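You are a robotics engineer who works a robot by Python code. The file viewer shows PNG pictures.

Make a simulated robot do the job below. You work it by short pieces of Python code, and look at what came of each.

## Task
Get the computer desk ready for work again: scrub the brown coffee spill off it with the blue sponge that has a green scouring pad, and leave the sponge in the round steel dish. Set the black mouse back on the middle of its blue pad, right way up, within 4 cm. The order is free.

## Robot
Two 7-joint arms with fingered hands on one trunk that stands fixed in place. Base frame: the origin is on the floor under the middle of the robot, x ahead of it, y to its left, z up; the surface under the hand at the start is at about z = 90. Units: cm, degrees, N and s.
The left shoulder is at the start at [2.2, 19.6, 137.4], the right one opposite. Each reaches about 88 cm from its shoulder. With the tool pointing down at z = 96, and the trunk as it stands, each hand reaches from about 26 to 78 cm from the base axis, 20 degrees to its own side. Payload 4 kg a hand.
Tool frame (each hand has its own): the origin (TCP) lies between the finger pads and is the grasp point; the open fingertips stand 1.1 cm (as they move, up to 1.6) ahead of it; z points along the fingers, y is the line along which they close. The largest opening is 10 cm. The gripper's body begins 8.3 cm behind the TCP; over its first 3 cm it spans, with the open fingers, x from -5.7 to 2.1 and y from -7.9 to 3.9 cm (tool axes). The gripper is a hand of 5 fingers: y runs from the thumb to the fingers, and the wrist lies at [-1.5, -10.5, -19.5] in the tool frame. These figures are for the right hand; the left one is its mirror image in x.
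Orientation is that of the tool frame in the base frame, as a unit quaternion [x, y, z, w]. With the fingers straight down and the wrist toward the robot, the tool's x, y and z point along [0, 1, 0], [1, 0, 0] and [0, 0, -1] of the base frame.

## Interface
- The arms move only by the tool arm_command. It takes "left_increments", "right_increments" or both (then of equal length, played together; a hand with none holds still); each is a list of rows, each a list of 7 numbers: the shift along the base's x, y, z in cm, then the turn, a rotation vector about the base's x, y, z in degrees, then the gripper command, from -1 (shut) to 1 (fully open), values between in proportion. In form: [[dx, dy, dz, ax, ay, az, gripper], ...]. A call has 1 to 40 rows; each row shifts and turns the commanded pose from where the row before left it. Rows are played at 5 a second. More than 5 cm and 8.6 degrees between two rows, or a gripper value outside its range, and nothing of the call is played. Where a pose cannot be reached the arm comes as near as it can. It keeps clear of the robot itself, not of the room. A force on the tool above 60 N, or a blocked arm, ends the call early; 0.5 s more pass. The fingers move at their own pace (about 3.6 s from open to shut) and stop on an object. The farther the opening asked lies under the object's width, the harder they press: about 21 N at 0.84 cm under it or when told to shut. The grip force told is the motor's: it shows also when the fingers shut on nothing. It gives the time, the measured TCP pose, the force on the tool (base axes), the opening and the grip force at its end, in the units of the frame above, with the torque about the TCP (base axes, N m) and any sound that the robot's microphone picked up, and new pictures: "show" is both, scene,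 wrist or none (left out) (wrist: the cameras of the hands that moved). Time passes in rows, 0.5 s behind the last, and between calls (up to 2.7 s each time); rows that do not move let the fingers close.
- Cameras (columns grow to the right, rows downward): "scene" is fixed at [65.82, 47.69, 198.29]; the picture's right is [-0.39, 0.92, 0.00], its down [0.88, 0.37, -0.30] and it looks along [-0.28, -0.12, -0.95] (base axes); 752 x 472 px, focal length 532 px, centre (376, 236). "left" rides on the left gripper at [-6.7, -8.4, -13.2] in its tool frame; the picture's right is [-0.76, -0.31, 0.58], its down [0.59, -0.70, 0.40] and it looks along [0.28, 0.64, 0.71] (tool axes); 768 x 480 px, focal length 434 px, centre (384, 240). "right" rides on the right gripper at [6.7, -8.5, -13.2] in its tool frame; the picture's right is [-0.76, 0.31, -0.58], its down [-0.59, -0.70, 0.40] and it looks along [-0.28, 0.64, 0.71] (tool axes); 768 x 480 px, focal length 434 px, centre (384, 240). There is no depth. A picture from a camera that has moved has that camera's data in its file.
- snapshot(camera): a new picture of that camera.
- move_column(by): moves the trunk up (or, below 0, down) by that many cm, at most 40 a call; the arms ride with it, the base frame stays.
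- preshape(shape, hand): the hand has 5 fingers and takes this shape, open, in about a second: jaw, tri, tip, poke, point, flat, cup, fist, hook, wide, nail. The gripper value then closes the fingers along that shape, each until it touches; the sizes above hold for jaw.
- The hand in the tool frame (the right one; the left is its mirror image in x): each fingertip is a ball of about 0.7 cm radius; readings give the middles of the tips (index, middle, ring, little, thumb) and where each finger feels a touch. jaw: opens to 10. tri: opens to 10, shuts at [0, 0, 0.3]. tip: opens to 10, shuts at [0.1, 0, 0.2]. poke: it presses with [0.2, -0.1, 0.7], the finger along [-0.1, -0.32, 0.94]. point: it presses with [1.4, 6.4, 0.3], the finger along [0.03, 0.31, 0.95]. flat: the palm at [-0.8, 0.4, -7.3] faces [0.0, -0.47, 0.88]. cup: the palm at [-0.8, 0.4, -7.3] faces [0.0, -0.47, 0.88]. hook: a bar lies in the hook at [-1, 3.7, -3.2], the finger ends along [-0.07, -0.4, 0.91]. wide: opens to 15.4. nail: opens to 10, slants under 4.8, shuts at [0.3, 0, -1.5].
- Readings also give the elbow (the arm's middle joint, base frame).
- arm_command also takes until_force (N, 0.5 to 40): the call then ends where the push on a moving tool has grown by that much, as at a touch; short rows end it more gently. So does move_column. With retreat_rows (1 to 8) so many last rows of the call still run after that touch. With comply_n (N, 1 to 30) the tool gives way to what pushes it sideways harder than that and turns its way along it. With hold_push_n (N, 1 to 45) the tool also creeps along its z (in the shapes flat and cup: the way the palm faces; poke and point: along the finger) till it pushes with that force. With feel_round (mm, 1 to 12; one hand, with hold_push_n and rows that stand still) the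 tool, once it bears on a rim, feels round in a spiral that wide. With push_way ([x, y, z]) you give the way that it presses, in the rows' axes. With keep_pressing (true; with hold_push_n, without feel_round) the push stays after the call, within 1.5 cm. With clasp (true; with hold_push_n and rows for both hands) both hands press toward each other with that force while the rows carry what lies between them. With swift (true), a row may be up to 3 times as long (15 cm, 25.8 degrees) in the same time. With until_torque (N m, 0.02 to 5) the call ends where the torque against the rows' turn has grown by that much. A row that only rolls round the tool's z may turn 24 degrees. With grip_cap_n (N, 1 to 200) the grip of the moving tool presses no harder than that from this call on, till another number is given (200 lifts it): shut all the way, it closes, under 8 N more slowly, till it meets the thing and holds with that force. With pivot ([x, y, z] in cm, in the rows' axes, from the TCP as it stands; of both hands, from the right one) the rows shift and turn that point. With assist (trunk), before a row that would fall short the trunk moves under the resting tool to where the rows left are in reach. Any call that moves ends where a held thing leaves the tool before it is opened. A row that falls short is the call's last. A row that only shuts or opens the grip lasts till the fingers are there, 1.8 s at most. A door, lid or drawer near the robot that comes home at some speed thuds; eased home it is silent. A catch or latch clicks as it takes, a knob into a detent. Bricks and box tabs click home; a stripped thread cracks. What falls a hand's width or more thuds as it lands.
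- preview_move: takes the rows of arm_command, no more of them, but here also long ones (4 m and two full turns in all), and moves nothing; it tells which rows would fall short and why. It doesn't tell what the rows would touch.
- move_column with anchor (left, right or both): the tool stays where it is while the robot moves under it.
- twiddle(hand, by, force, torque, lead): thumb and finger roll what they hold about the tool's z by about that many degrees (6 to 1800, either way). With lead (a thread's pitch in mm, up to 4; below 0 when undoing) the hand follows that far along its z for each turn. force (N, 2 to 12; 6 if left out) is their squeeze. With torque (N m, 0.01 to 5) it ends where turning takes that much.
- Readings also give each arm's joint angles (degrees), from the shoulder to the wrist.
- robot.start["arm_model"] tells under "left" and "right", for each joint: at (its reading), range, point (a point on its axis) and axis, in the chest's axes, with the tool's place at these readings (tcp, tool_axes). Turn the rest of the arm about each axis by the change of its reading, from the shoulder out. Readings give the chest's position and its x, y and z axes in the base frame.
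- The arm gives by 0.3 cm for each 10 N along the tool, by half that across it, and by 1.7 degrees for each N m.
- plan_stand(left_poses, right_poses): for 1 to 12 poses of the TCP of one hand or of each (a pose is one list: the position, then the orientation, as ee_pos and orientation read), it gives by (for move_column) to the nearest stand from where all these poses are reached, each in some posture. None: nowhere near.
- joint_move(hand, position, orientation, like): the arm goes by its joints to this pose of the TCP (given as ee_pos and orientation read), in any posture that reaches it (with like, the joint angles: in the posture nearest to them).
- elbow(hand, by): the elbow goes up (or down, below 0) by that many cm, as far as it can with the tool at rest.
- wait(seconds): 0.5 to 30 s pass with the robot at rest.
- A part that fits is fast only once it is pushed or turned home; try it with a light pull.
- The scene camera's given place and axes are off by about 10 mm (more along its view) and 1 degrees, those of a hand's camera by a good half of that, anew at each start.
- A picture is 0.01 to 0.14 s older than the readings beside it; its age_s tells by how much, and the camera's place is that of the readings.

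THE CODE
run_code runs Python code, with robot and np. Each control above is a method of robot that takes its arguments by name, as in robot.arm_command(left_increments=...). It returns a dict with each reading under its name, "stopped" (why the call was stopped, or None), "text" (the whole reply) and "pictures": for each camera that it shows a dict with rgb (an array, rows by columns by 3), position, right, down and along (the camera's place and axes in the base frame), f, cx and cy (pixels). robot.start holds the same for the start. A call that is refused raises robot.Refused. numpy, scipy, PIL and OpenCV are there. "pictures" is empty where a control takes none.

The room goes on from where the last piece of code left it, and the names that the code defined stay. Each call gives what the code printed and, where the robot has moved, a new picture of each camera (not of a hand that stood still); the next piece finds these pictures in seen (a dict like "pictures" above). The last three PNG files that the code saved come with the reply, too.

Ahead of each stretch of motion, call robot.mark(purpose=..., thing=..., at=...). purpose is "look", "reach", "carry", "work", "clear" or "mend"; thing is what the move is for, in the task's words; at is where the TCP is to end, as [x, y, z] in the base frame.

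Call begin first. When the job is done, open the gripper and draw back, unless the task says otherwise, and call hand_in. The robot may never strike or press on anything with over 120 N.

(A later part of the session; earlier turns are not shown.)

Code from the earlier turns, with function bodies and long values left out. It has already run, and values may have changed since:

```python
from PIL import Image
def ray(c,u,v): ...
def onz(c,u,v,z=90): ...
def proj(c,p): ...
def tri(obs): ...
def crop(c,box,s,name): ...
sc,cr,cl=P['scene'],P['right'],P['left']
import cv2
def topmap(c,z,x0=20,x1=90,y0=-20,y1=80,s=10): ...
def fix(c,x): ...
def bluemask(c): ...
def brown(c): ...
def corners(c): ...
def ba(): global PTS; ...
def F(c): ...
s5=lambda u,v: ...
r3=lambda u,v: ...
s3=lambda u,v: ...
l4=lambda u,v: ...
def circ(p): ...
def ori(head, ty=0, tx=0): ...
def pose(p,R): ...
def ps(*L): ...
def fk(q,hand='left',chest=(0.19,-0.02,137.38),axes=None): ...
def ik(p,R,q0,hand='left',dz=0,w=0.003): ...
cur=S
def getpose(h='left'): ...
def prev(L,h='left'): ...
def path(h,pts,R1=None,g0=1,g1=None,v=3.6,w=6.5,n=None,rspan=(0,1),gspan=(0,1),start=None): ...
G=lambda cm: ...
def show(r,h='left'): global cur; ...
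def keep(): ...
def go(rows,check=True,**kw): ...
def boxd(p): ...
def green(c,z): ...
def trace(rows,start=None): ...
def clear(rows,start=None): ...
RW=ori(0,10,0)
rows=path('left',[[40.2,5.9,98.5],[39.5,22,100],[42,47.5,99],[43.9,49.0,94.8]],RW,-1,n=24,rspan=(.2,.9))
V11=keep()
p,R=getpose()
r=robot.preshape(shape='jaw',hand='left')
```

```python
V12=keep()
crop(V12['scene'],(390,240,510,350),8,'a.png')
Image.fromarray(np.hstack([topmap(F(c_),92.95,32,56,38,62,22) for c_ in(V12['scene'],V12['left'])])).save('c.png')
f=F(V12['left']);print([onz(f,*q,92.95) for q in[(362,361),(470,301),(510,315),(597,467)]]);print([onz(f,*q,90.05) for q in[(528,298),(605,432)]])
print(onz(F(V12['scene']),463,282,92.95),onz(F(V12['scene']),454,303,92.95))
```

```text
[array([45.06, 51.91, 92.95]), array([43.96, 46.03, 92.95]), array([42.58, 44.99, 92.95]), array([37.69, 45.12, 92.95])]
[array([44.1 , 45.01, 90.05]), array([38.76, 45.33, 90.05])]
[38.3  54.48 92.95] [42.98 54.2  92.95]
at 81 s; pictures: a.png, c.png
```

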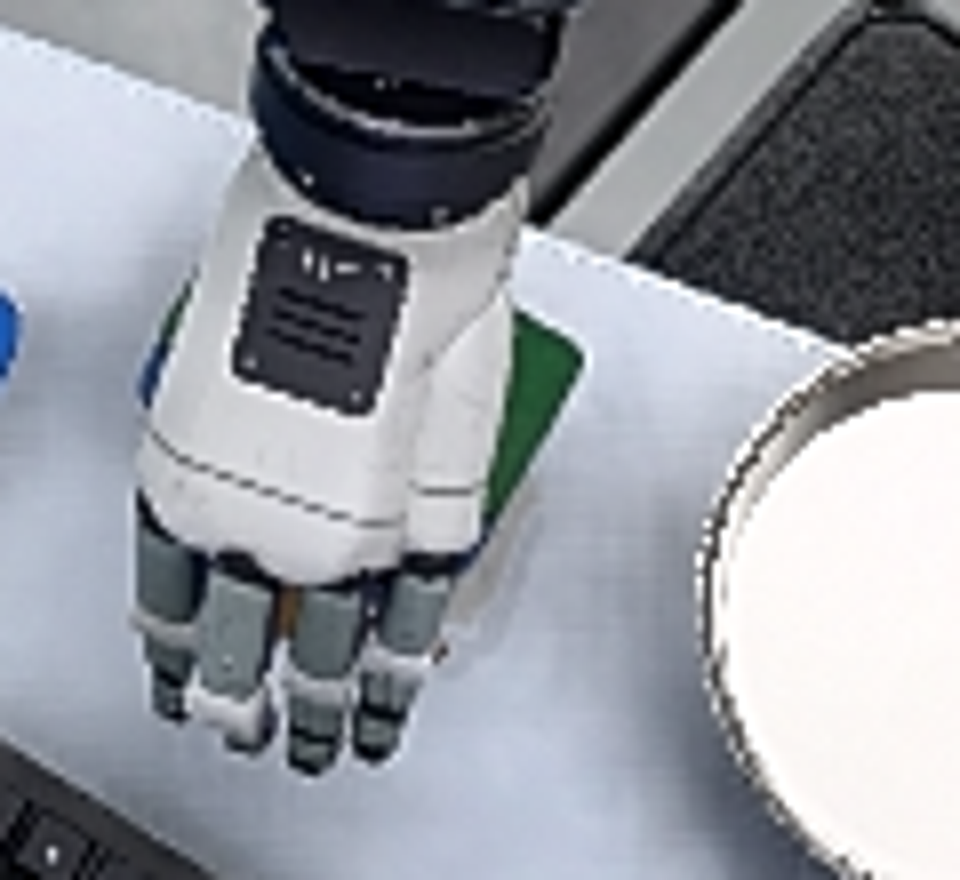

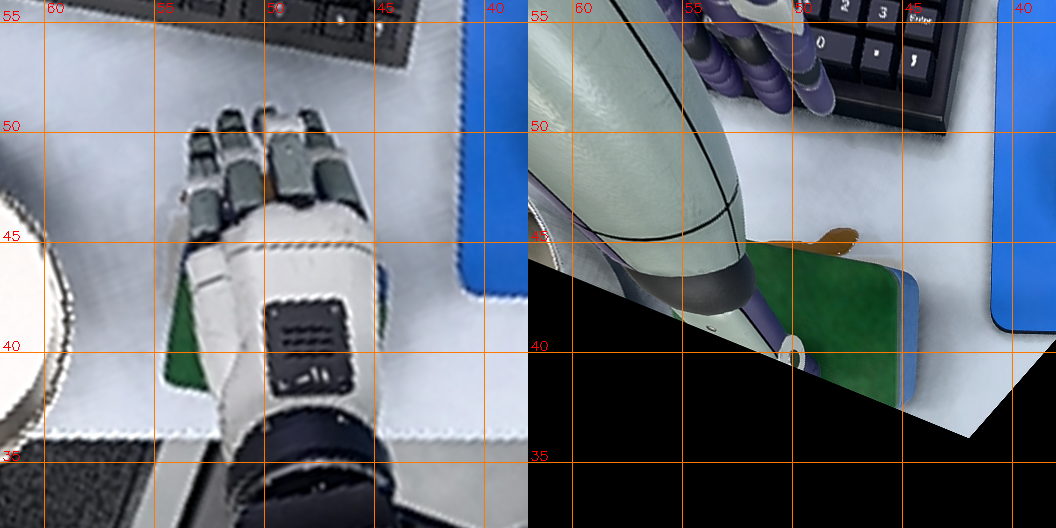

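```python
RW2=ori(-8,4,0)
r=go(path('left',[[41.0,48.9,95.3],[41.0,48.9,94.4],[41.0,48.9,91.75]],RW2,1,v=1.3,rspan=(0,.7)))
assert not r['stopped']
r=go([[0,0,0,0,0,0,G(4.4)]]*2,check=False,grip_cap_n=9)
p,R=getpose();print(p+R.apply(cur['left_fingertips']))
```

```text
t: 83.3
left_ee_pos: [41.23, 49.07, 91.8]
left_orientation: [0.755, 0.654, 0.025, -0.024]
left_wrist_force: [-0.6, -0.5, 0.4]
left_wrist_torque: [0.03, -0.03, 0.01]
left_opening: 9.89
left_finger_force: 0.0
left_shape: jaw
left_fingertips: [[-0.72, 5.61, -0.02], [1.13, 5.73, 0.35], [2.83, 5.73, 0.18], [4.27, 5.38, -2.07], [0.03, -5.74, 0.32]]
left_joint angles: [-3.7, 34.9, 31.3, 105.9, 47.9, -80.3, -24.2]
left_elbow: [2.89, 40.35, 100.04]
left joints allow a turn about the tool's z of: [170.0, -250.0]
trunk travel left (down, up): [-47.0, 27.7]
chest position: [0.85, -0.01, 127.07]
chest axes: [[0.9996, -0.0001, -0.0296], [0.0001, 1.0, -0.0001], [0.0296, 0.0001, 0.9996]]
stops so far: 1
t: 85.4
left_ee_pos: [41.23, 49.07, 91.81]
left_orientation: [0.755, 0.654, 0.026, -0.024]
left_wrist_force: [0.7, -0.4, 0.2]
left_mean force: [-0.01, -0.1, 0.35]
left_wrist_torque: [0.0, 0.02, 0.0]
left_opening: 4.23
left_finger_force: 4.2
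left_shape: jaw
left_fingertips: [[-0.68, 2.58, 0.32], [1.13, 2.56, 0.23], [2.71, 2.59, 0.06], [4.27, 2.37, -1.17], [-0.16, -3.12, 0.23]]
left_joint angles: [-3.7, 34.9, 31.3, 105.9, 47.9, -80.3, -24.2]
left_elbow: [2.89, 40.35, 100.04]
left joints allow a turn about the tool's z of: [170.0, -250.0]
trunk travel left (down, up): [-47.0, 27.7]
chest position: [0.85, -0.01, 127.08]
chest axes: [[0.9996, -0.0001, -0.0296], [0.0001, 1.0, -0.0001], [0.0296, 0.0001, 0.9996]]
stops so far: 1
[[43.69 48.05 91.44]
 [43.93 49.84 91.65]
 [44.18 51.38 91.94]
 [44.17 52.87 93.27]
 [38.12 49.37 91.58]]
at 85 s; pictures: scene, left
```

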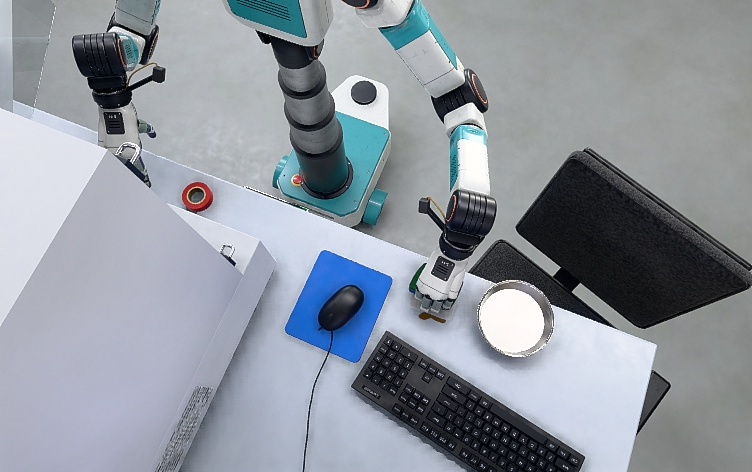

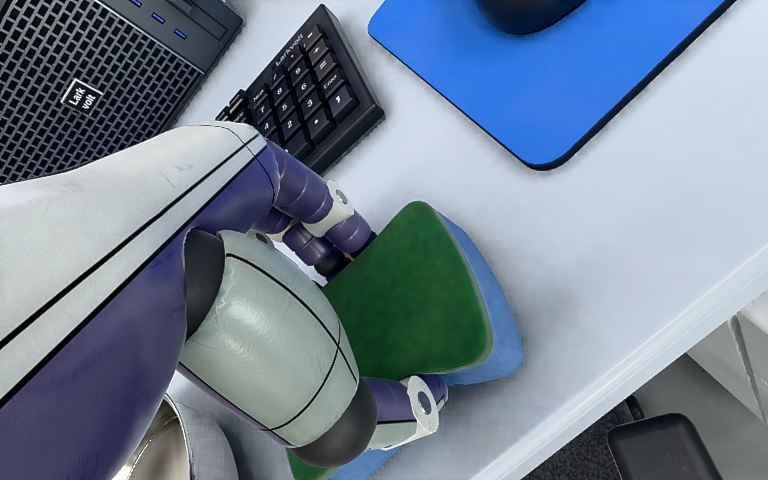

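```python
robot.mark(purpose='work',thing='brown coffee spill',at=[41.8,49.4,91.5])
GS=G(3.8)
def scrub(turns,dz=0,cx=44.2,cy=49.4,ax=2.4,ay=2.2,per=12,rot=0,sgn=1):
    p,R=getpose();n=int(turns*per);a=np.pi+sgn*2*np.pi*np.arange(1,n+1)/per
    Q=np.vstack([p[:2],np.c_[cx+ax*np.cos(a),cy+ay*np.sin(a)]]);d=np.diff(Q,axis=0)
    return [[float(d[i,0]),float(d[i,1]),dz/3 if i<3 else 0,0,0,rot/6 if i<6 else 0,GS] for i in range(n)]
r=go(scrub(3,-.3,rot=5)+[[0,0,0,0,0,0,GS]]*2)
p,R=getpose();print(p+R.apply(cur['left_fingertips']))
```

```text
t: 93.2
left_ee_pos: [41.74, 49.47, 91.42]
left_orientation: [0.724, 0.689, 0.029, -0.028]
left_wrist_force: [0.5, 1.3, 3.6]
left_mean force: [0.48, 1.25, 2.71]
left_wrist_torque: [0.03, 0.05, -0.03]
left_opening: 3.87
left_finger_force: 1.1
left_shape: jaw
left_fingertips: [[-0.65, 2.51, 0.37], [1.09, 2.34, 0.36], [2.8, 2.06, 0.15], [4.37, 2.06, -1.1], [-0.06, -3.38, 0.23]]
left_joint angles: [-3.0, 33.9, 30.6, 106.4, 43.2, -79.5, -19.2]
left_elbow: [2.99, 39.8, 99.62]
left joints allow a turn about the tool's z of: [180.0, -240.0]
trunk travel left (down, up): [-47.0, 27.7]
chest position: [0.85, -0.01, 126.98]
chest axes: [[0.9996, 0.0, -0.0298], [0.0, 1.0, -0.0001], [0.0298, 0.0001, 0.9996]]
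stops so far: 1
[[44.22 48.73 91.  ]
 [44.13 50.47 91.15]
 [43.94 52.17 91.49]
 [44.01 53.63 92.87]
 [38.36 49.6  91.19]]
at 93 s; pictures: scene, left
```

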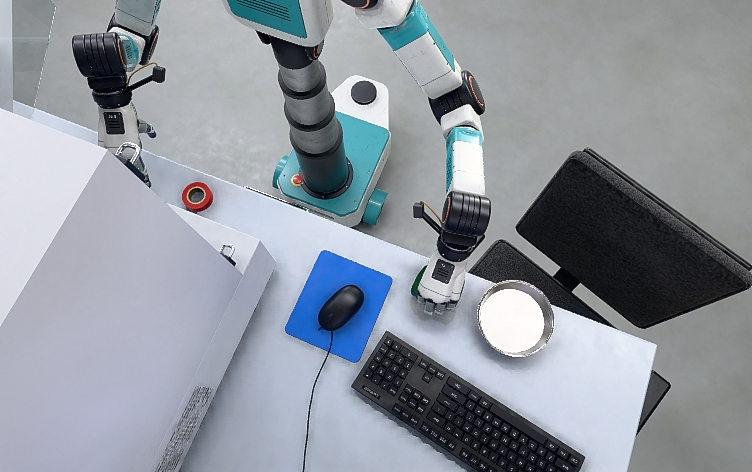

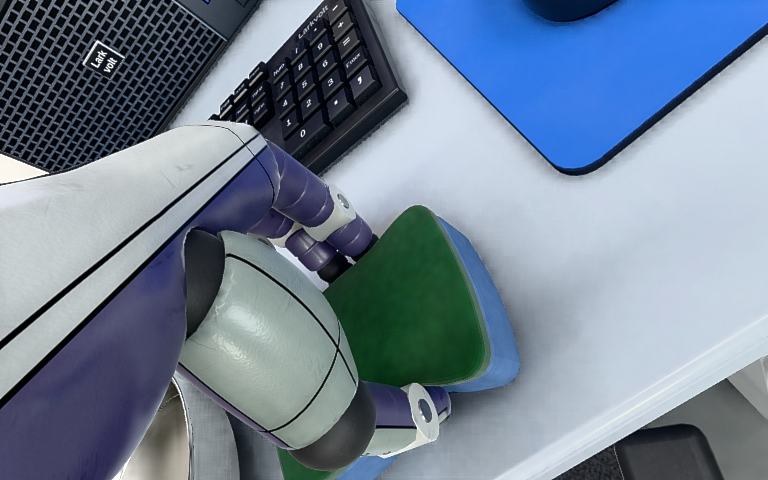

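```python
V13=keep()
def tint(c,sig=1.2):
    a=cv2.GaussianBlur(c['rgb'].astype('f4'),(0,0),sig);t=(a[...,0]-a[...,2])/(a.sum(-1)/3+1)
    d=dict(F(c));ref=np.median([t[tuple(np.clip(proj(d,[x,y,90.05])[::-1].astype(int),0,[t.shape[0]-1,t.shape[1]-1]))] for x in(37.5,38.5,39.5) for y in(36,38,40)])
    g=np.clip(60+(t-ref)*1500,0,255).astype('u1');d['rgb']=np.dstack([g]*3);return d
crop(V13['scene'],(390,250,510,350),8,'a.png')
Image.fromarray(np.hstack([topmap(tint(c_),90.05,33,57,38,62,18) for c_ in(V12['scene'],V13['scene'],V13['left'])])).save('c.png')
```

```text
at 93 s; pictures: a.png, c.png
```

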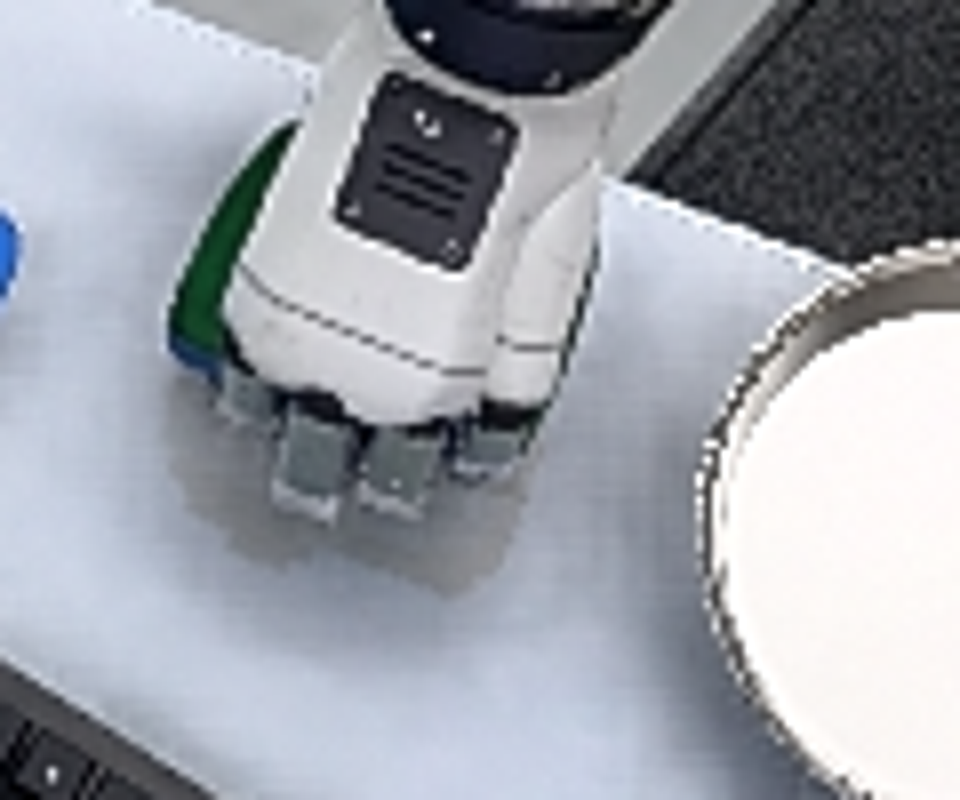

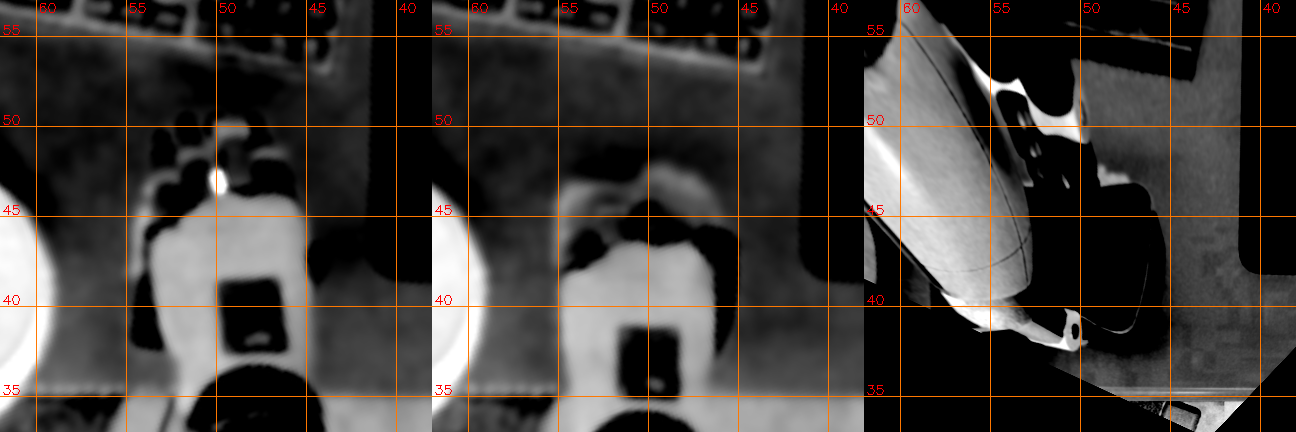

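```python
def tv(c,x,y,r=.35):
    f=F(c);a=c['rgb'].astype('f4');pts=np.array([proj(f,[x+i,y+j,90.05]) for i in(-r,0,r) for j in(-r,0,r)]).astype('f4')
    v=cv2.remap(a,pts[None,:,0].copy(),pts[None,:,1].copy(),cv2.INTER_LINEAR)[0].mean(0);return round(float(100*np.log(v[0]/v[2])),1)
for n,c in(('V12',V12['scene']),('V13',V13['scene'])):
    print(n,[tv(c,x,y) for x,y in[(44,54.4),(45,54.2),(46,53.8),(46.3,52.5),(46.3,51),(46.8,49.3),(46,47.8),(45,47.2),(45,56),(48.8,54),(47.5,45.5)]])
def enh(c,box):
    a=c['rgb'][box[1]:box[3],box[0]:box[2]].astype('f4');g=a.mean(-1,keepdims=True);ref=np.median((a/(g+1))[:12,-30:].reshape(-1,3),0);a=a/ref;g=a.mean(-1,keepdims=True)
    return cv2.resize(np.clip(g+(a-g)*5,0,255).astype('u1'),None,fx=4,fy=4,interpolation=cv2.INTER_CUBIC)
Image.fromarray(np.hstack([enh(V12['left'],(370,250,510,360)),enh(V13['left'],(330,170,470,280))])).save('a.png')
```

```text
V12 [-5.6, -4.4, -8.3, -19.5, -14.9, -5.8, -7.6, -2.7, -11.4, -12.6, -13.2]
V13 [-8.1, -7.9, -6.6, -11.0, -10.0, -8.4, -8.3, -9.5, -11.4, -13.2, -12.6]
at 93 s; pictures: a.png
```

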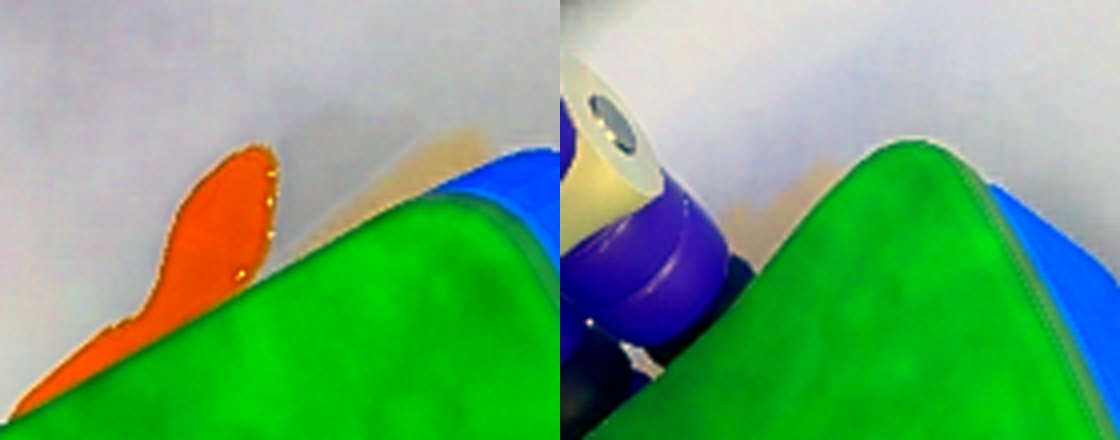

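```python
f=F(V12['left']);print([onz(f,*q,90.05) for q in[(435,287),(490,284),(447,312)]])
robot.mark(purpose='work',thing='brown coffee spill',at=[41.8,49.6,91.3])
GS=G(3.4)
r=go(scrub(4,-.15,cx=44.3,cy=49.6,ax=2.5,ay=2.2,per=9)+[[0,0,0,0,0,0,GS]]*2)
p,R=getpose();print(p+R.apply(cur['left_fingertips']))
def look():
    return {k:dict(robot.snapshot(camera=k)['pictures'][k],name=k) for k in('scene','left')}
V14=look()
SP=[(44,54.4),(45,54.2),(46,53.8),(46.3,52.5),(46.3,51),(46.8,49.3),(46,47.8),(45,47.2),(45,56),(48.8,54),(47.5,45.5)]
for c in(V13['scene'],V14['scene']):print([tv(c,x,y) for x,y in SP])
crop(V14['scene'],(390,250,510,350),8,'a.png')
Image.fromarray(np.hstack([topmap(tint(c_),90.05,33,57,38,62,18) for c_ in(V13['scene'],V14['scene'],V14['left'])])).save('c.png')
```

```text
[array([47.49, 48.57, 90.05]), array([45.69, 46.08, 90.05]), array([45.99, 48.59, 90.05])]
t: 101.3
left_ee_pos: [41.51, 49.66, 91.38]
left_orientation: [0.724, 0.689, 0.027, -0.028]
left_wrist_force: [1.0, 0.2, 3.4]
left_mean force: [0.92, 1.22, 3.13]
left_wrist_torque: [0.03, 0.02, -0.02]
left_opening: 3.38
left_finger_force: 2.2
left_shape: jaw
left_fingertips: [[-0.6, 2.18, 0.38], [1.13, 2.03, 0.39], [2.82, 1.67, 0.11], [4.26, 1.64, -1.06], [-0.09, -3.22, 0.3]]
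left_joint angles: [-3.4, 34.0, 31.0, 106.2, 43.6, -79.3, -19.6]
left_elbow: [3.1, 40.17, 99.63]
left joints allow a turn about the tool's z of: [170.0, -240.0]
trunk travel left (down, up): [-47.0, 27.7]
chest position: [0.85, -0.02, 127.07]
chest axes: [[0.9996, -0.0001, -0.0296], [0.0001, 1.0, 0.0], [0.0296, 0.0, 0.9996]]
stops so far: 1
[[43.66 48.98 90.95]
 [43.59 50.72 91.07]
 [43.32 52.39 91.48]
 [43.36 53.74 92.76]
 [38.29 49.75 91.08]]
[-8.1, -7.9, -6.6, -11.0, -10.0, -8.4, -8.3, -9.5, -11.4, -13.2, -12.6]
[-10.6, -11.2, -10.8, -13.4, -14.2, -11.9, -12.1, -13.2, -11.5, -13.1, -13.0]
at 101 s; pictures: scene, left, a.png, c.png
```

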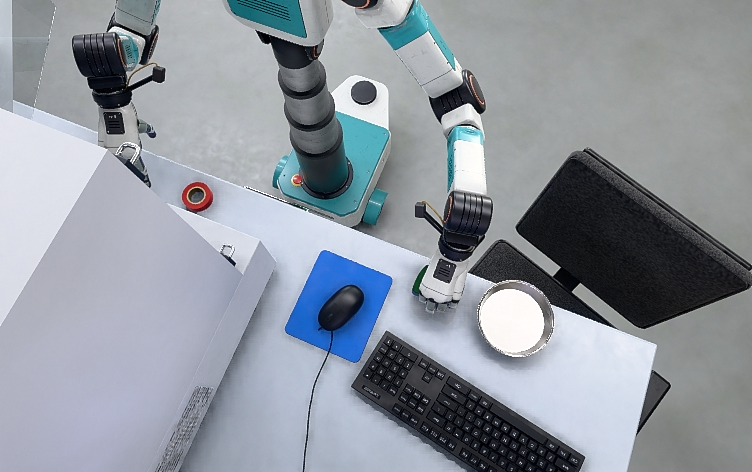

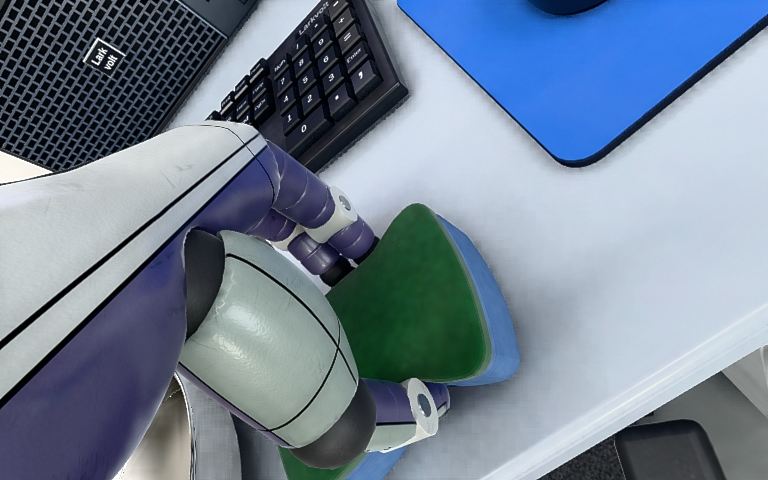

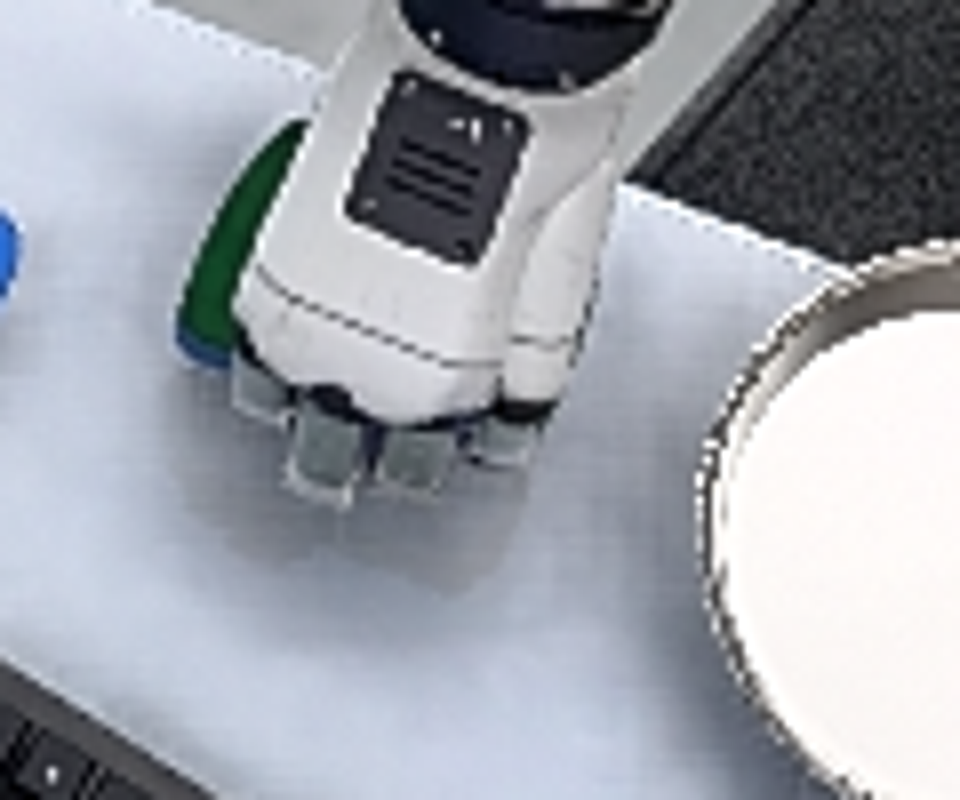

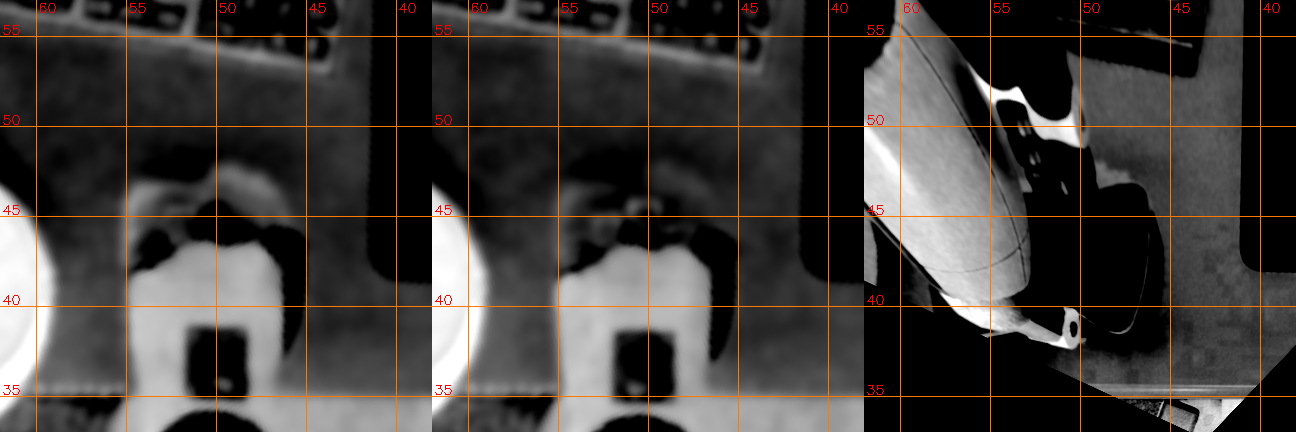

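```python
robot.mark(purpose='work',thing='brown coffee spill',at=[42.3,50.0,91.3])
r=go(scrub(5,-.05,cx=44.9,cy=50.0,ax=2.6,ay=2.1,per=8))
V15=look()
for c in(V13['scene'],V14['scene'],V15['scene']):print([tv(c,x,y) for x,y in SP])
crop(V15['scene'],(390,250,510,350),8,'a.png')
Image.fromarray(np.hstack([topmap(tint(c_),90.05,33,57,38,62,18) for c_ in(V14['scene'],V15['scene'],V15['left'])])).save('c.png')
```

```text
t: 109.7
left_ee_pos: [42.4, 50.16, 91.47]
left_orientation: [0.724, 0.689, 0.03, -0.028]
left_wrist_force: [1.7, 0.9, 4.2]
left_wrist_torque: [0.05, 0.05, -0.01]
left_opening: 3.35
left_finger_force: 0.2
left_shape: jaw
left_fingertips: [[-0.62, 2.29, 0.36], [1.17, 2.15, 0.41], [2.82, 1.67, 0.11], [4.26, 1.64, -1.06], [-0.15, -3.49, 0.28]]
left_joint angles: [-1.8, 34.6, 29.9, 104.2, 43.4, -78.6, -19.9]
left_elbow: [3.91, 40.23, 99.56]
left joints allow a turn about the tool's z of: [170.0, -240.0]
trunk travel left (down, up): [-47.0, 27.7]
chest position: [0.93, 0.03, 127.39]
chest axes: [[0.9996, -0.0001, -0.0295], [0.0001, 1.0, 0.0], [0.0295, 0.0, 0.9996]]
stops so far: 1
[-8.1, -7.9, -6.6, -11.0, -10.0, -8.4, -8.3, -9.5, -11.4, -13.2, -12.6]
[-10.6, -11.2, -10.8, -13.4, -14.2, -11.9, -12.1, -13.2, -11.5, -13.1, -13.0]
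[-11.5, -15.6, -13.2, -14.1, -11.4, -15.0, -15.2, -21.8, -11.7, -14.1, -12.8]
at 110 s; pictures: scene, left, a.png, c.png
```

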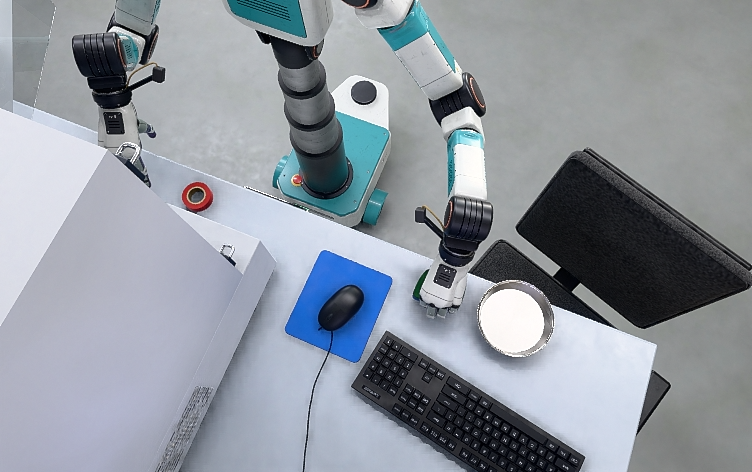

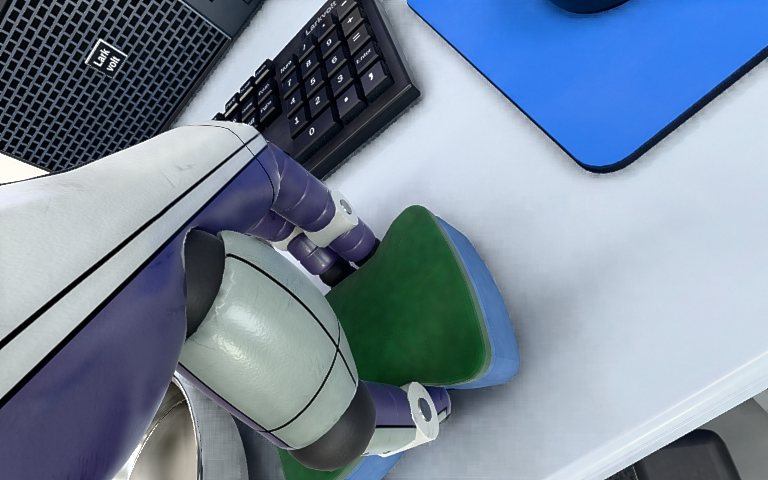

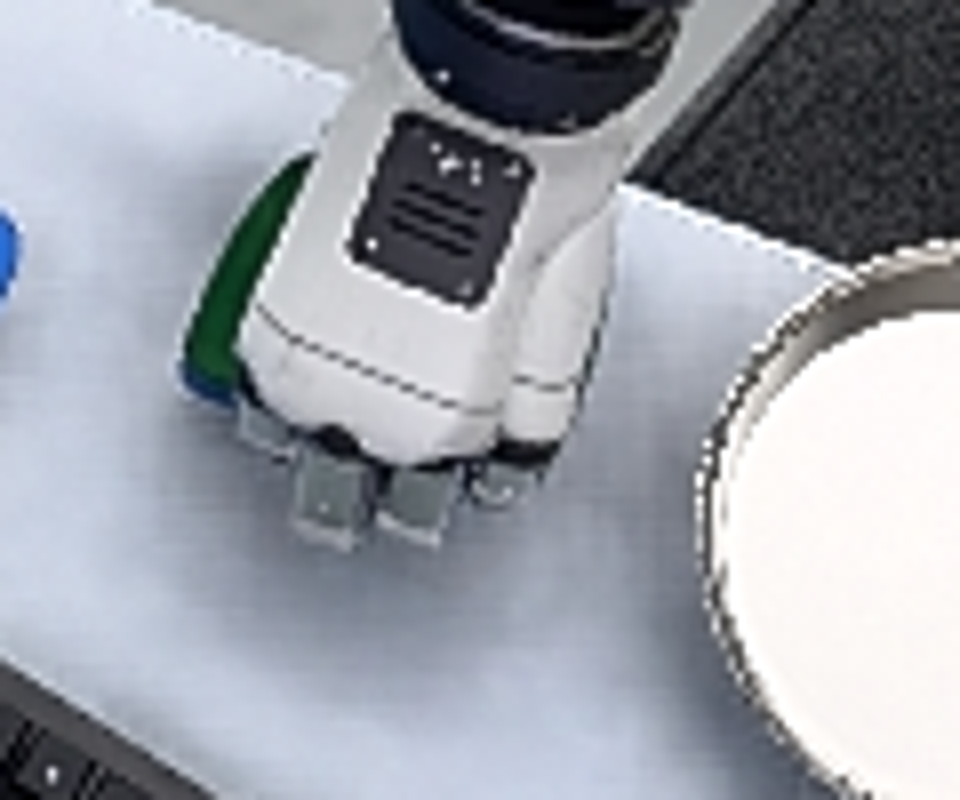

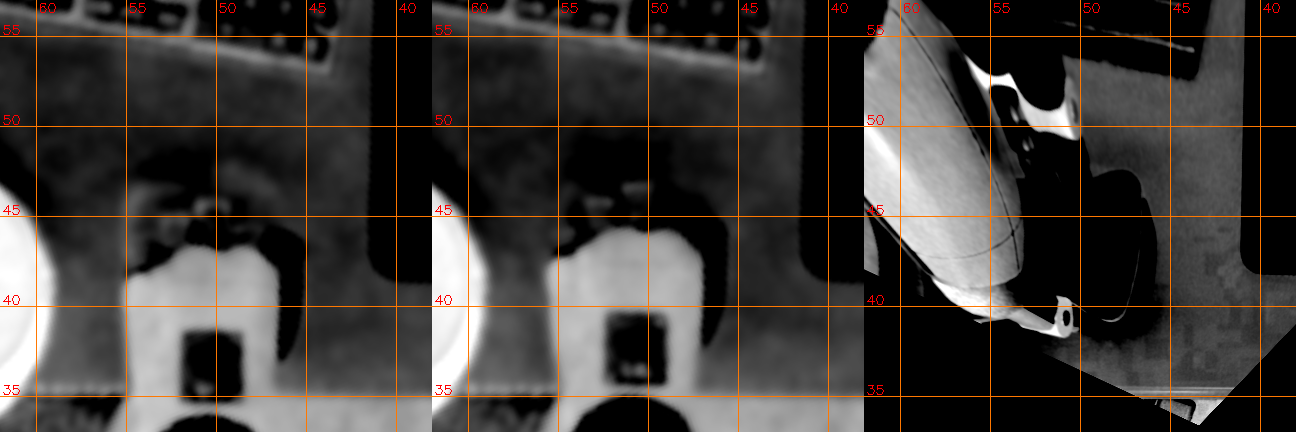

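```python
fs=F(sc)
for z in(94,94.5):print(z,circ([onz(fs,*s3(*p),z) for p in[(310,840),(200,950),(325,1072),(434,965),(235,872),(398,875),(235,1035),(405,1040)]]),circ([onz(F(cl),*l4(*p),z) for p in[(360,877),(420,843),(490,832),(580,855),(660,925),(720,1030),(750,1150)]]))
robot.mark(purpose='carry',thing='blue sponge with green scouring pad',at=[41.9,65.7,92.2])
rows=path('left',[[42.4,50.2,99],[42,58,99.5],[41.9,65.7,98]],None,GS,v=2.2)
print(np.array([p for p,R in trace(rows)]))
print(prev([([41.9,65.7,98],getpose()[1]),([41.9,65.7,92],getpose()[1])]))
r=go(rows)
V16=look()
crop(V16['scene'],(390,250,570,370),6,'a.png')
Image.fromarray(np.hstack([topmap(tint(c_),90.05,33,57,38,62,18) for c_ in(V16['scene'],V16['left'])])).save('c.png')
```

```text
94 (array([41.52, 66.21]), np.float64(7.55)) (array([41.46, 66.54]), np.float64(7.85))
94.5 (array([41.64, 66.11]), np.float64(7.52)) (array([41.29, 66.24]), np.float64(7.75))
[[42.4  50.16 91.81]
 [42.4  50.2  92.81]
 [42.39 50.37 94.48]
 [42.36 50.91 96.59]
 [42.3  52.07 98.41]
 [42.2  54.04 99.25]
 [42.11 56.22 99.27]
 [42.04 58.4  99.12]
 [41.99 60.57 98.86]
 [41.94 62.73 98.54]
 [41.92 64.38 98.25]
 [41.9  65.37 98.06]
 [41.9  65.7  98.  ]]
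every row is in reach
left fingertips at the last pose, as now bent (base frame): [[44.3, 64.6, 91.3], [44.2, 66.3, 91.4], [43.9, 68.0, 91.8], [43.9, 69.4, 93.1], [38.6, 65.4, 91.4]]
t: 112.8
left_ee_pos: [42.27, 65.3, 97.86]
left_orientation: [0.724, 0.688, 0.026, -0.026]
left_wrist_force: [-0.3, 0.0, 0.0]
left_wrist_torque: [-0.01, -0.02, -0.01]
left_opening: 3.33
left_finger_force: 0.5
left_shape: jaw
left_fingertips: [[-0.62, 2.29, 0.36], [1.17, 2.15, 0.41], [2.82, 1.67, 0.11], [4.26, 1.64, -1.06], [-0.15, -3.53, 0.35]]
left_joint angles: [9.2, 50.5, 35.1, 77.2, 55.9, -81.0, -36.9]
left_elbow: [7.95, 47.04, 107.4]
left joints allow a turn about the tool's z of: [60.0, -180.0]
trunk travel left (down, up): [-47.0, 27.7]
chest position: [0.88, 0.07, 127.22]
chest axes: [[0.9996, -0.0001, -0.0299], [0.0001, 1.0, -0.0001], [0.0299, 0.0001, 0.9996]]
stops so far: 1
at 113 s; pictures: scene, left, a.png, c.png
```

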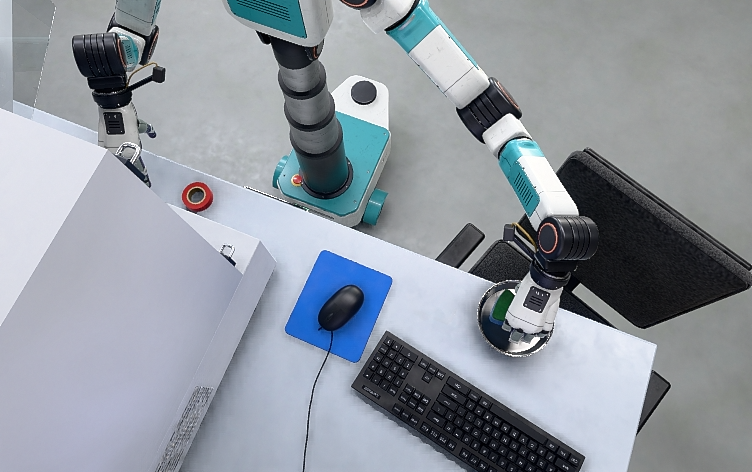

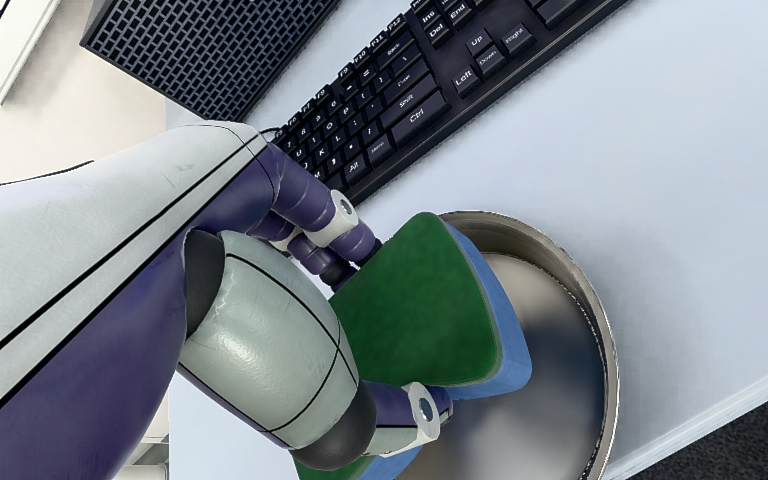

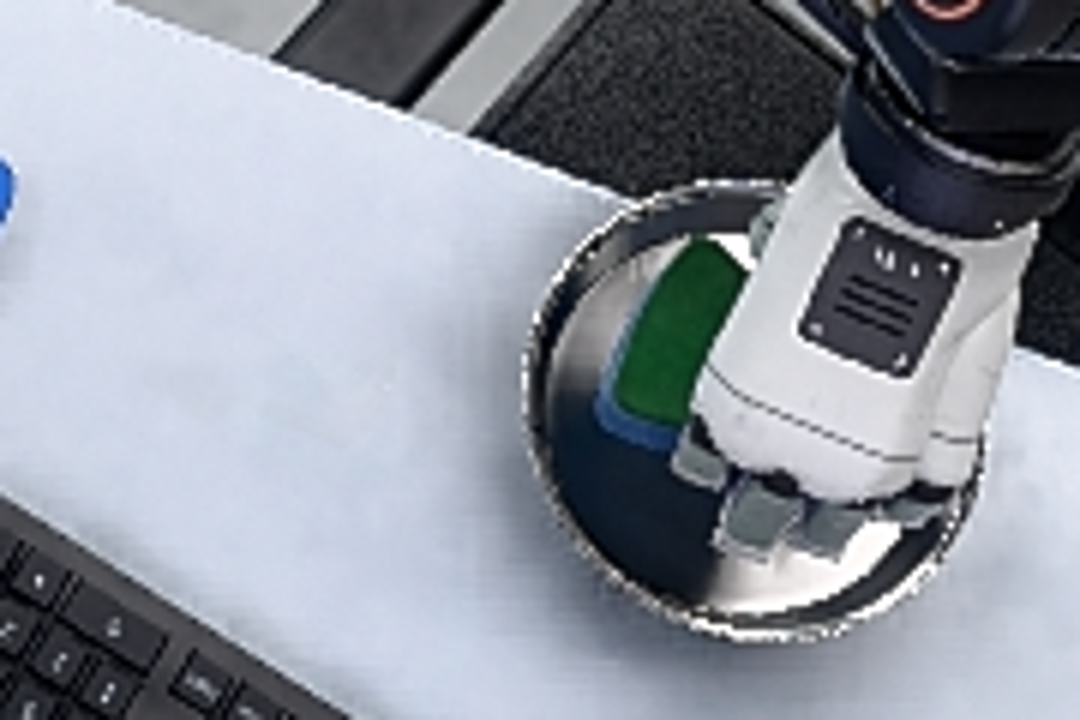

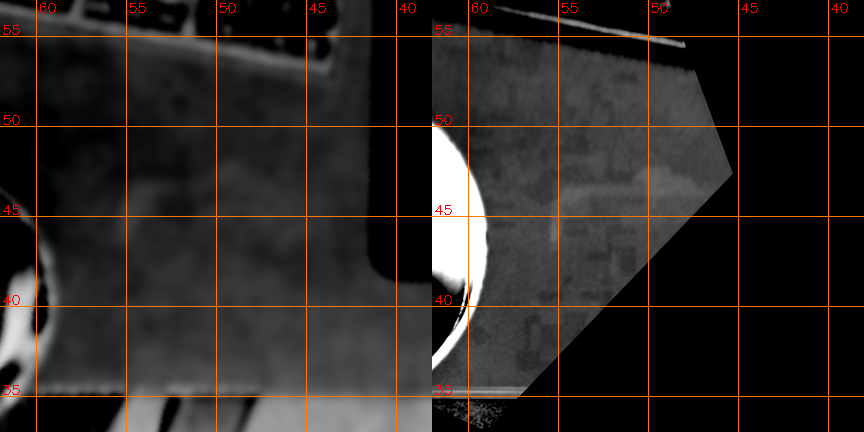

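```python
def avg(k,n=8):
    L=[robot.snapshot(camera=k)['pictures'][k] for _ in range(n)];return dict(L[-1],name=k,rgb=np.mean([l['rgb'] for l in L],0).astype('f4'))
As,Al=avg('scene'),avg('left')
def tmap(c,gain=5000,lum=False):
    a=cv2.GaussianBlur(c['rgb'].astype('f4'),(0,0),.8);t=-np.log(a.mean(-1)+1) if lum else np.log((a[...,0]+1)/(a[...,2]+1));d=dict(F(c))
    u,v=proj(d,[49,51,90.05]).astype(int);g=np.clip(100+(t-np.median(t[v-3:v+4,u-3:u+4]))*gain,0,255).astype('u1');d['rgb']=np.dstack([g]*3);return topmap(d,90.05,33,57,38,62,18)
Image.fromarray(np.vstack([np.hstack([tmap(As),tmap(Al)]),np.hstack([tmap(As,2500,True),tmap(Al,2500,True)])])).save('c.png')
for y in(48,49.5,52,54):print(y,[tv(Al,x,y,.2) for x in(45.5,46,46.5,47,47.5,48,48.5)])
print('first film',[tv(V12['left'],x,y,.1) for x,y in[(45.5,46.6),(45.7,47.4),(46.3,46.3)]],'after 3 turns',[tv(V13['left'],x,y,.1) for x,y in[(47.1,48.2),(48.2,47.8)]])
crop(dict(rgb=Al['rgb'].astype('u1')),(480,20,768,260),3,'a.png')
```

```text
48 [-10.5, -10.2, -9.6, -9.8, -11.2, -11.3, -11.3]
49.5 [-10.4, -9.8, -9.2, -9.3, -9.5, -10.7, -11.1]
52 [-11.0, -10.8, -10.2, -11.5, -11.7, -11.5, -11.3]
54 [-10.4, -9.7, -9.8, -11.5, -11.8, -11.3, -11.6]
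first film [-32.7, -10.0, -13.3] after 3 turns [-5.5, -14.2]
at 113 s; pictures: c.png, a.png
```

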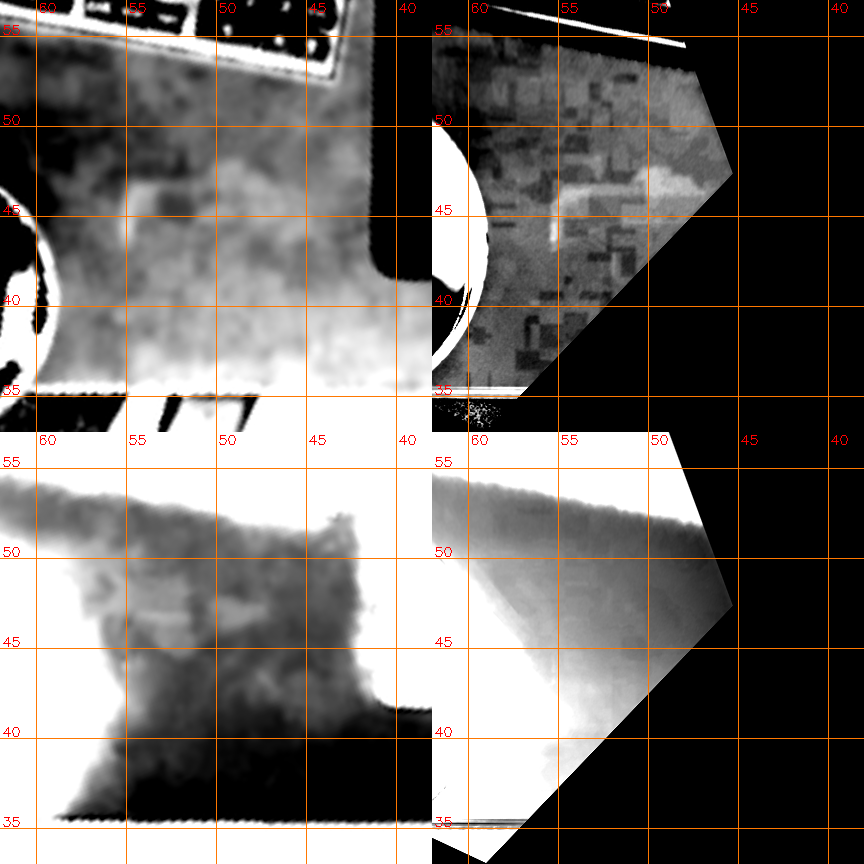

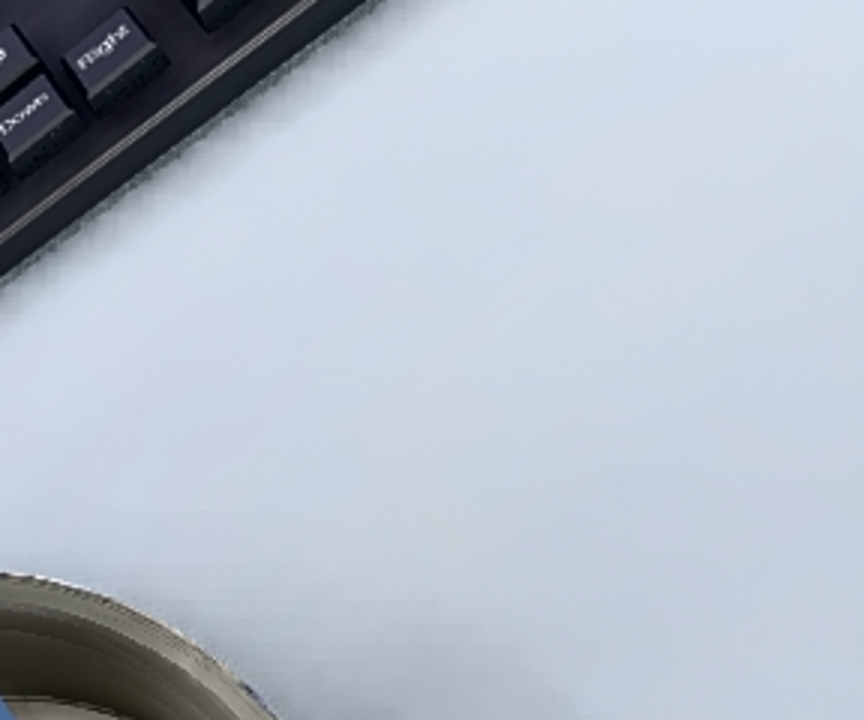

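```python
robot.mark(purpose='work',thing='brown coffee spill',at=[44.7,50.9,91.35])
r=go(path('left',[[43,57,99],[44.7,50.9,98.5],[44.7,50.9,91.8]],None,GS,v=2.2))
assert not r['stopped']
dz=91.3-cur['left_ee_pos'][2]
r=go(scrub(5,dz,cx=46.5,cy=50.9,ax=1.8,ay=1.6,per=8))
```

```text
t: 115.8
left_ee_pos: [44.46, 50.78, 91.78]
left_orientation: [0.724, 0.688, 0.027, -0.027]
left_wrist_force: [0.6, 0.1, 0.3]
left_wrist_torque: [-0.04, 0.06, 0.0]
left_opening: 3.33
left_finger_force: 0.6
left_shape: jaw
left_fingertips: [[-0.62, 2.29, 0.36], [1.17, 2.15, 0.41], [2.82, 1.67, 0.11], [4.26, 1.64, -1.06], [-0.15, -3.53, 0.35]]
left_joint angles: [2.0, 36.7, 27.2, 99.9, 43.9, -78.1, -19.8]
left_elbow: [5.9, 41.13, 100.65]
left joints allow a turn about the tool's z of: [160.0, -230.0]
trunk travel left (down, up): [-47.0, 27.7]
chest position: [0.86, 0.06, 127.26]
chest axes: [[0.9996, -0.0001, -0.0297], [0.0001, 1.0, 0.0], [0.0297, 0.0, 0.9996]]
stops so far: 1
t: 124.2
left_ee_pos: [44.76, 51.18, 91.49]
left_orientation: [0.725, 0.688, 0.028, -0.027]
left_wrist_force: [1.5, 0.9, 4.0]
left_wrist_torque: [0.02, 0.03, -0.01]
left_opening: 3.34
left_finger_force: 0.3
left_shape: jaw
left_fingertips: [[-0.62, 2.29, 0.36], [1.17, 2.15, 0.41], [2.82, 1.67, 0.11], [4.26, 1.64, -1.06], [-0.12, -3.44, 0.27]]
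left_joint angles: [2.2, 36.8, 27.1, 99.0, 44.0, -77.5, -20.4]
left_elbow: [5.8, 41.6, 100.74]
left joints allow a turn about the tool's z of: [160.0, -230.0]
trunk travel left (down, up): [-47.0, 27.7]
chest position: [0.86, 0.05, 127.22]
chest axes: [[0.9996, -0.0001, -0.0298], [0.0001, 1.0, 0.0001], [0.0298, -0.0001, 0.9996]]
stops so far: 1
at 124 s; pictures: scene, left
```

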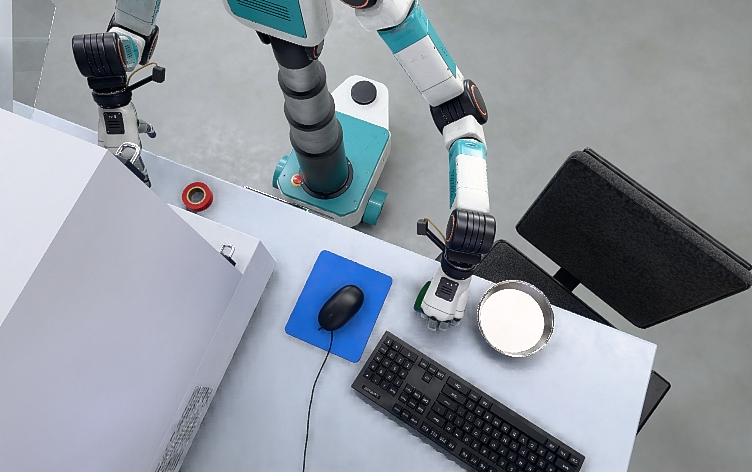

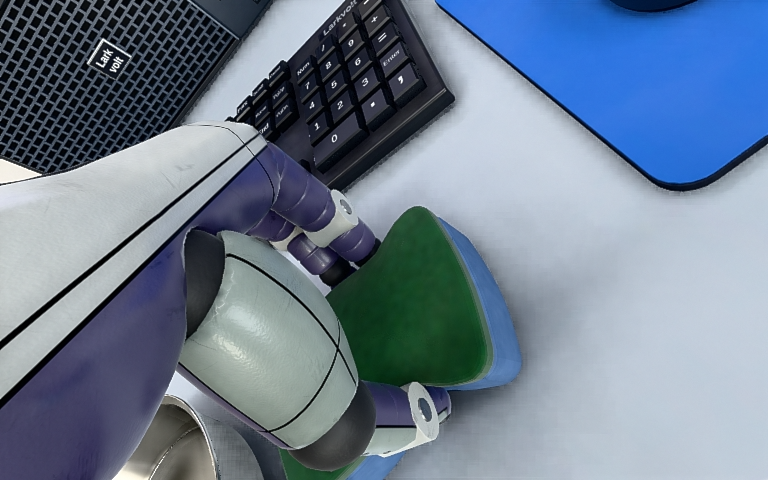

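```python
robot.mark(purpose='carry',thing='blue sponge with green scouring pad',at=[41.8,65.7,92.1])
r=go(path('left',[[44.7,51.0,99.3],[43,58,99.5],[41.7,65.8,97.5]],None,GS,v=2.2))
As,Al=avg('scene'),avg('left')
Image.fromarray(np.vstack([np.hstack([tmap(As),tmap(Al)]),np.hstack([tmap(As,2500,True),tmap(Al,2500,True)])])).save('c.png')
for y in(48,49.5,52,54):print(y,[tv(Al,x,y,.2) for x in(45.5,46,46.5,47,47.5,48,48.5)])
u8=lambda c:dict(F(c),rgb=c['rgb'].astype('u1'))
Image.fromarray(np.hstack([topmap(u8(As),94.3,31,53,55,77,20),topmap(u8(As),97.5,31,53,55,77,20),topmap(u8(Al),94.3,31,53,55,77,20)])).save('a.png')
```

```text
t: 127.3
left_ee_pos: [41.75, 65.61, 97.27]
left_orientation: [0.725, 0.688, 0.026, -0.026]
left_wrist_force: [0.1, 1.6, -0.1]
left_wrist_torque: [0.01, 0.02, 0.0]
left_opening: 3.32
left_finger_force: 0.5
left_shape: jaw
left_fingertips: [[-0.62, 2.29, 0.36], [1.17, 2.15, 0.41], [2.82, 1.67, 0.11], [4.26, 1.64, -1.06], [-0.05, -3.51, 0.44]]
left_joint angles: [8.4, 50.1, 35.8, 76.7, 56.0, -80.4, -37.9]
left_elbow: [7.59, 47.32, 107.29]
left joints allow a turn about the tool's z of: [60.0, -180.0]
trunk travel left (down, up): [-47.0, 27.7]
chest position: [0.87, 0.08, 127.27]
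chest axes: [[0.9996, -0.0001, -0.0297], [0.0001, 1.0, -0.0002], [0.0297, 0.0002, 0.9996]]
stops so far: 1
48 [-11.1, -11.0, -10.9, -11.1, -11.3, -11.3, -11.3]
49.5 [-10.9, -10.9, -10.9, -10.9, -10.9, -10.9, -11.1]
52 [-11.4, -11.4, -11.5, -11.9, -11.9, -11.4, -11.5]
54 [-11.0, -11.0, -11.2, -11.7, -11.8, -11.3, -11.5]
at 127 s; pictures: scene, left, c.png, a.png
```

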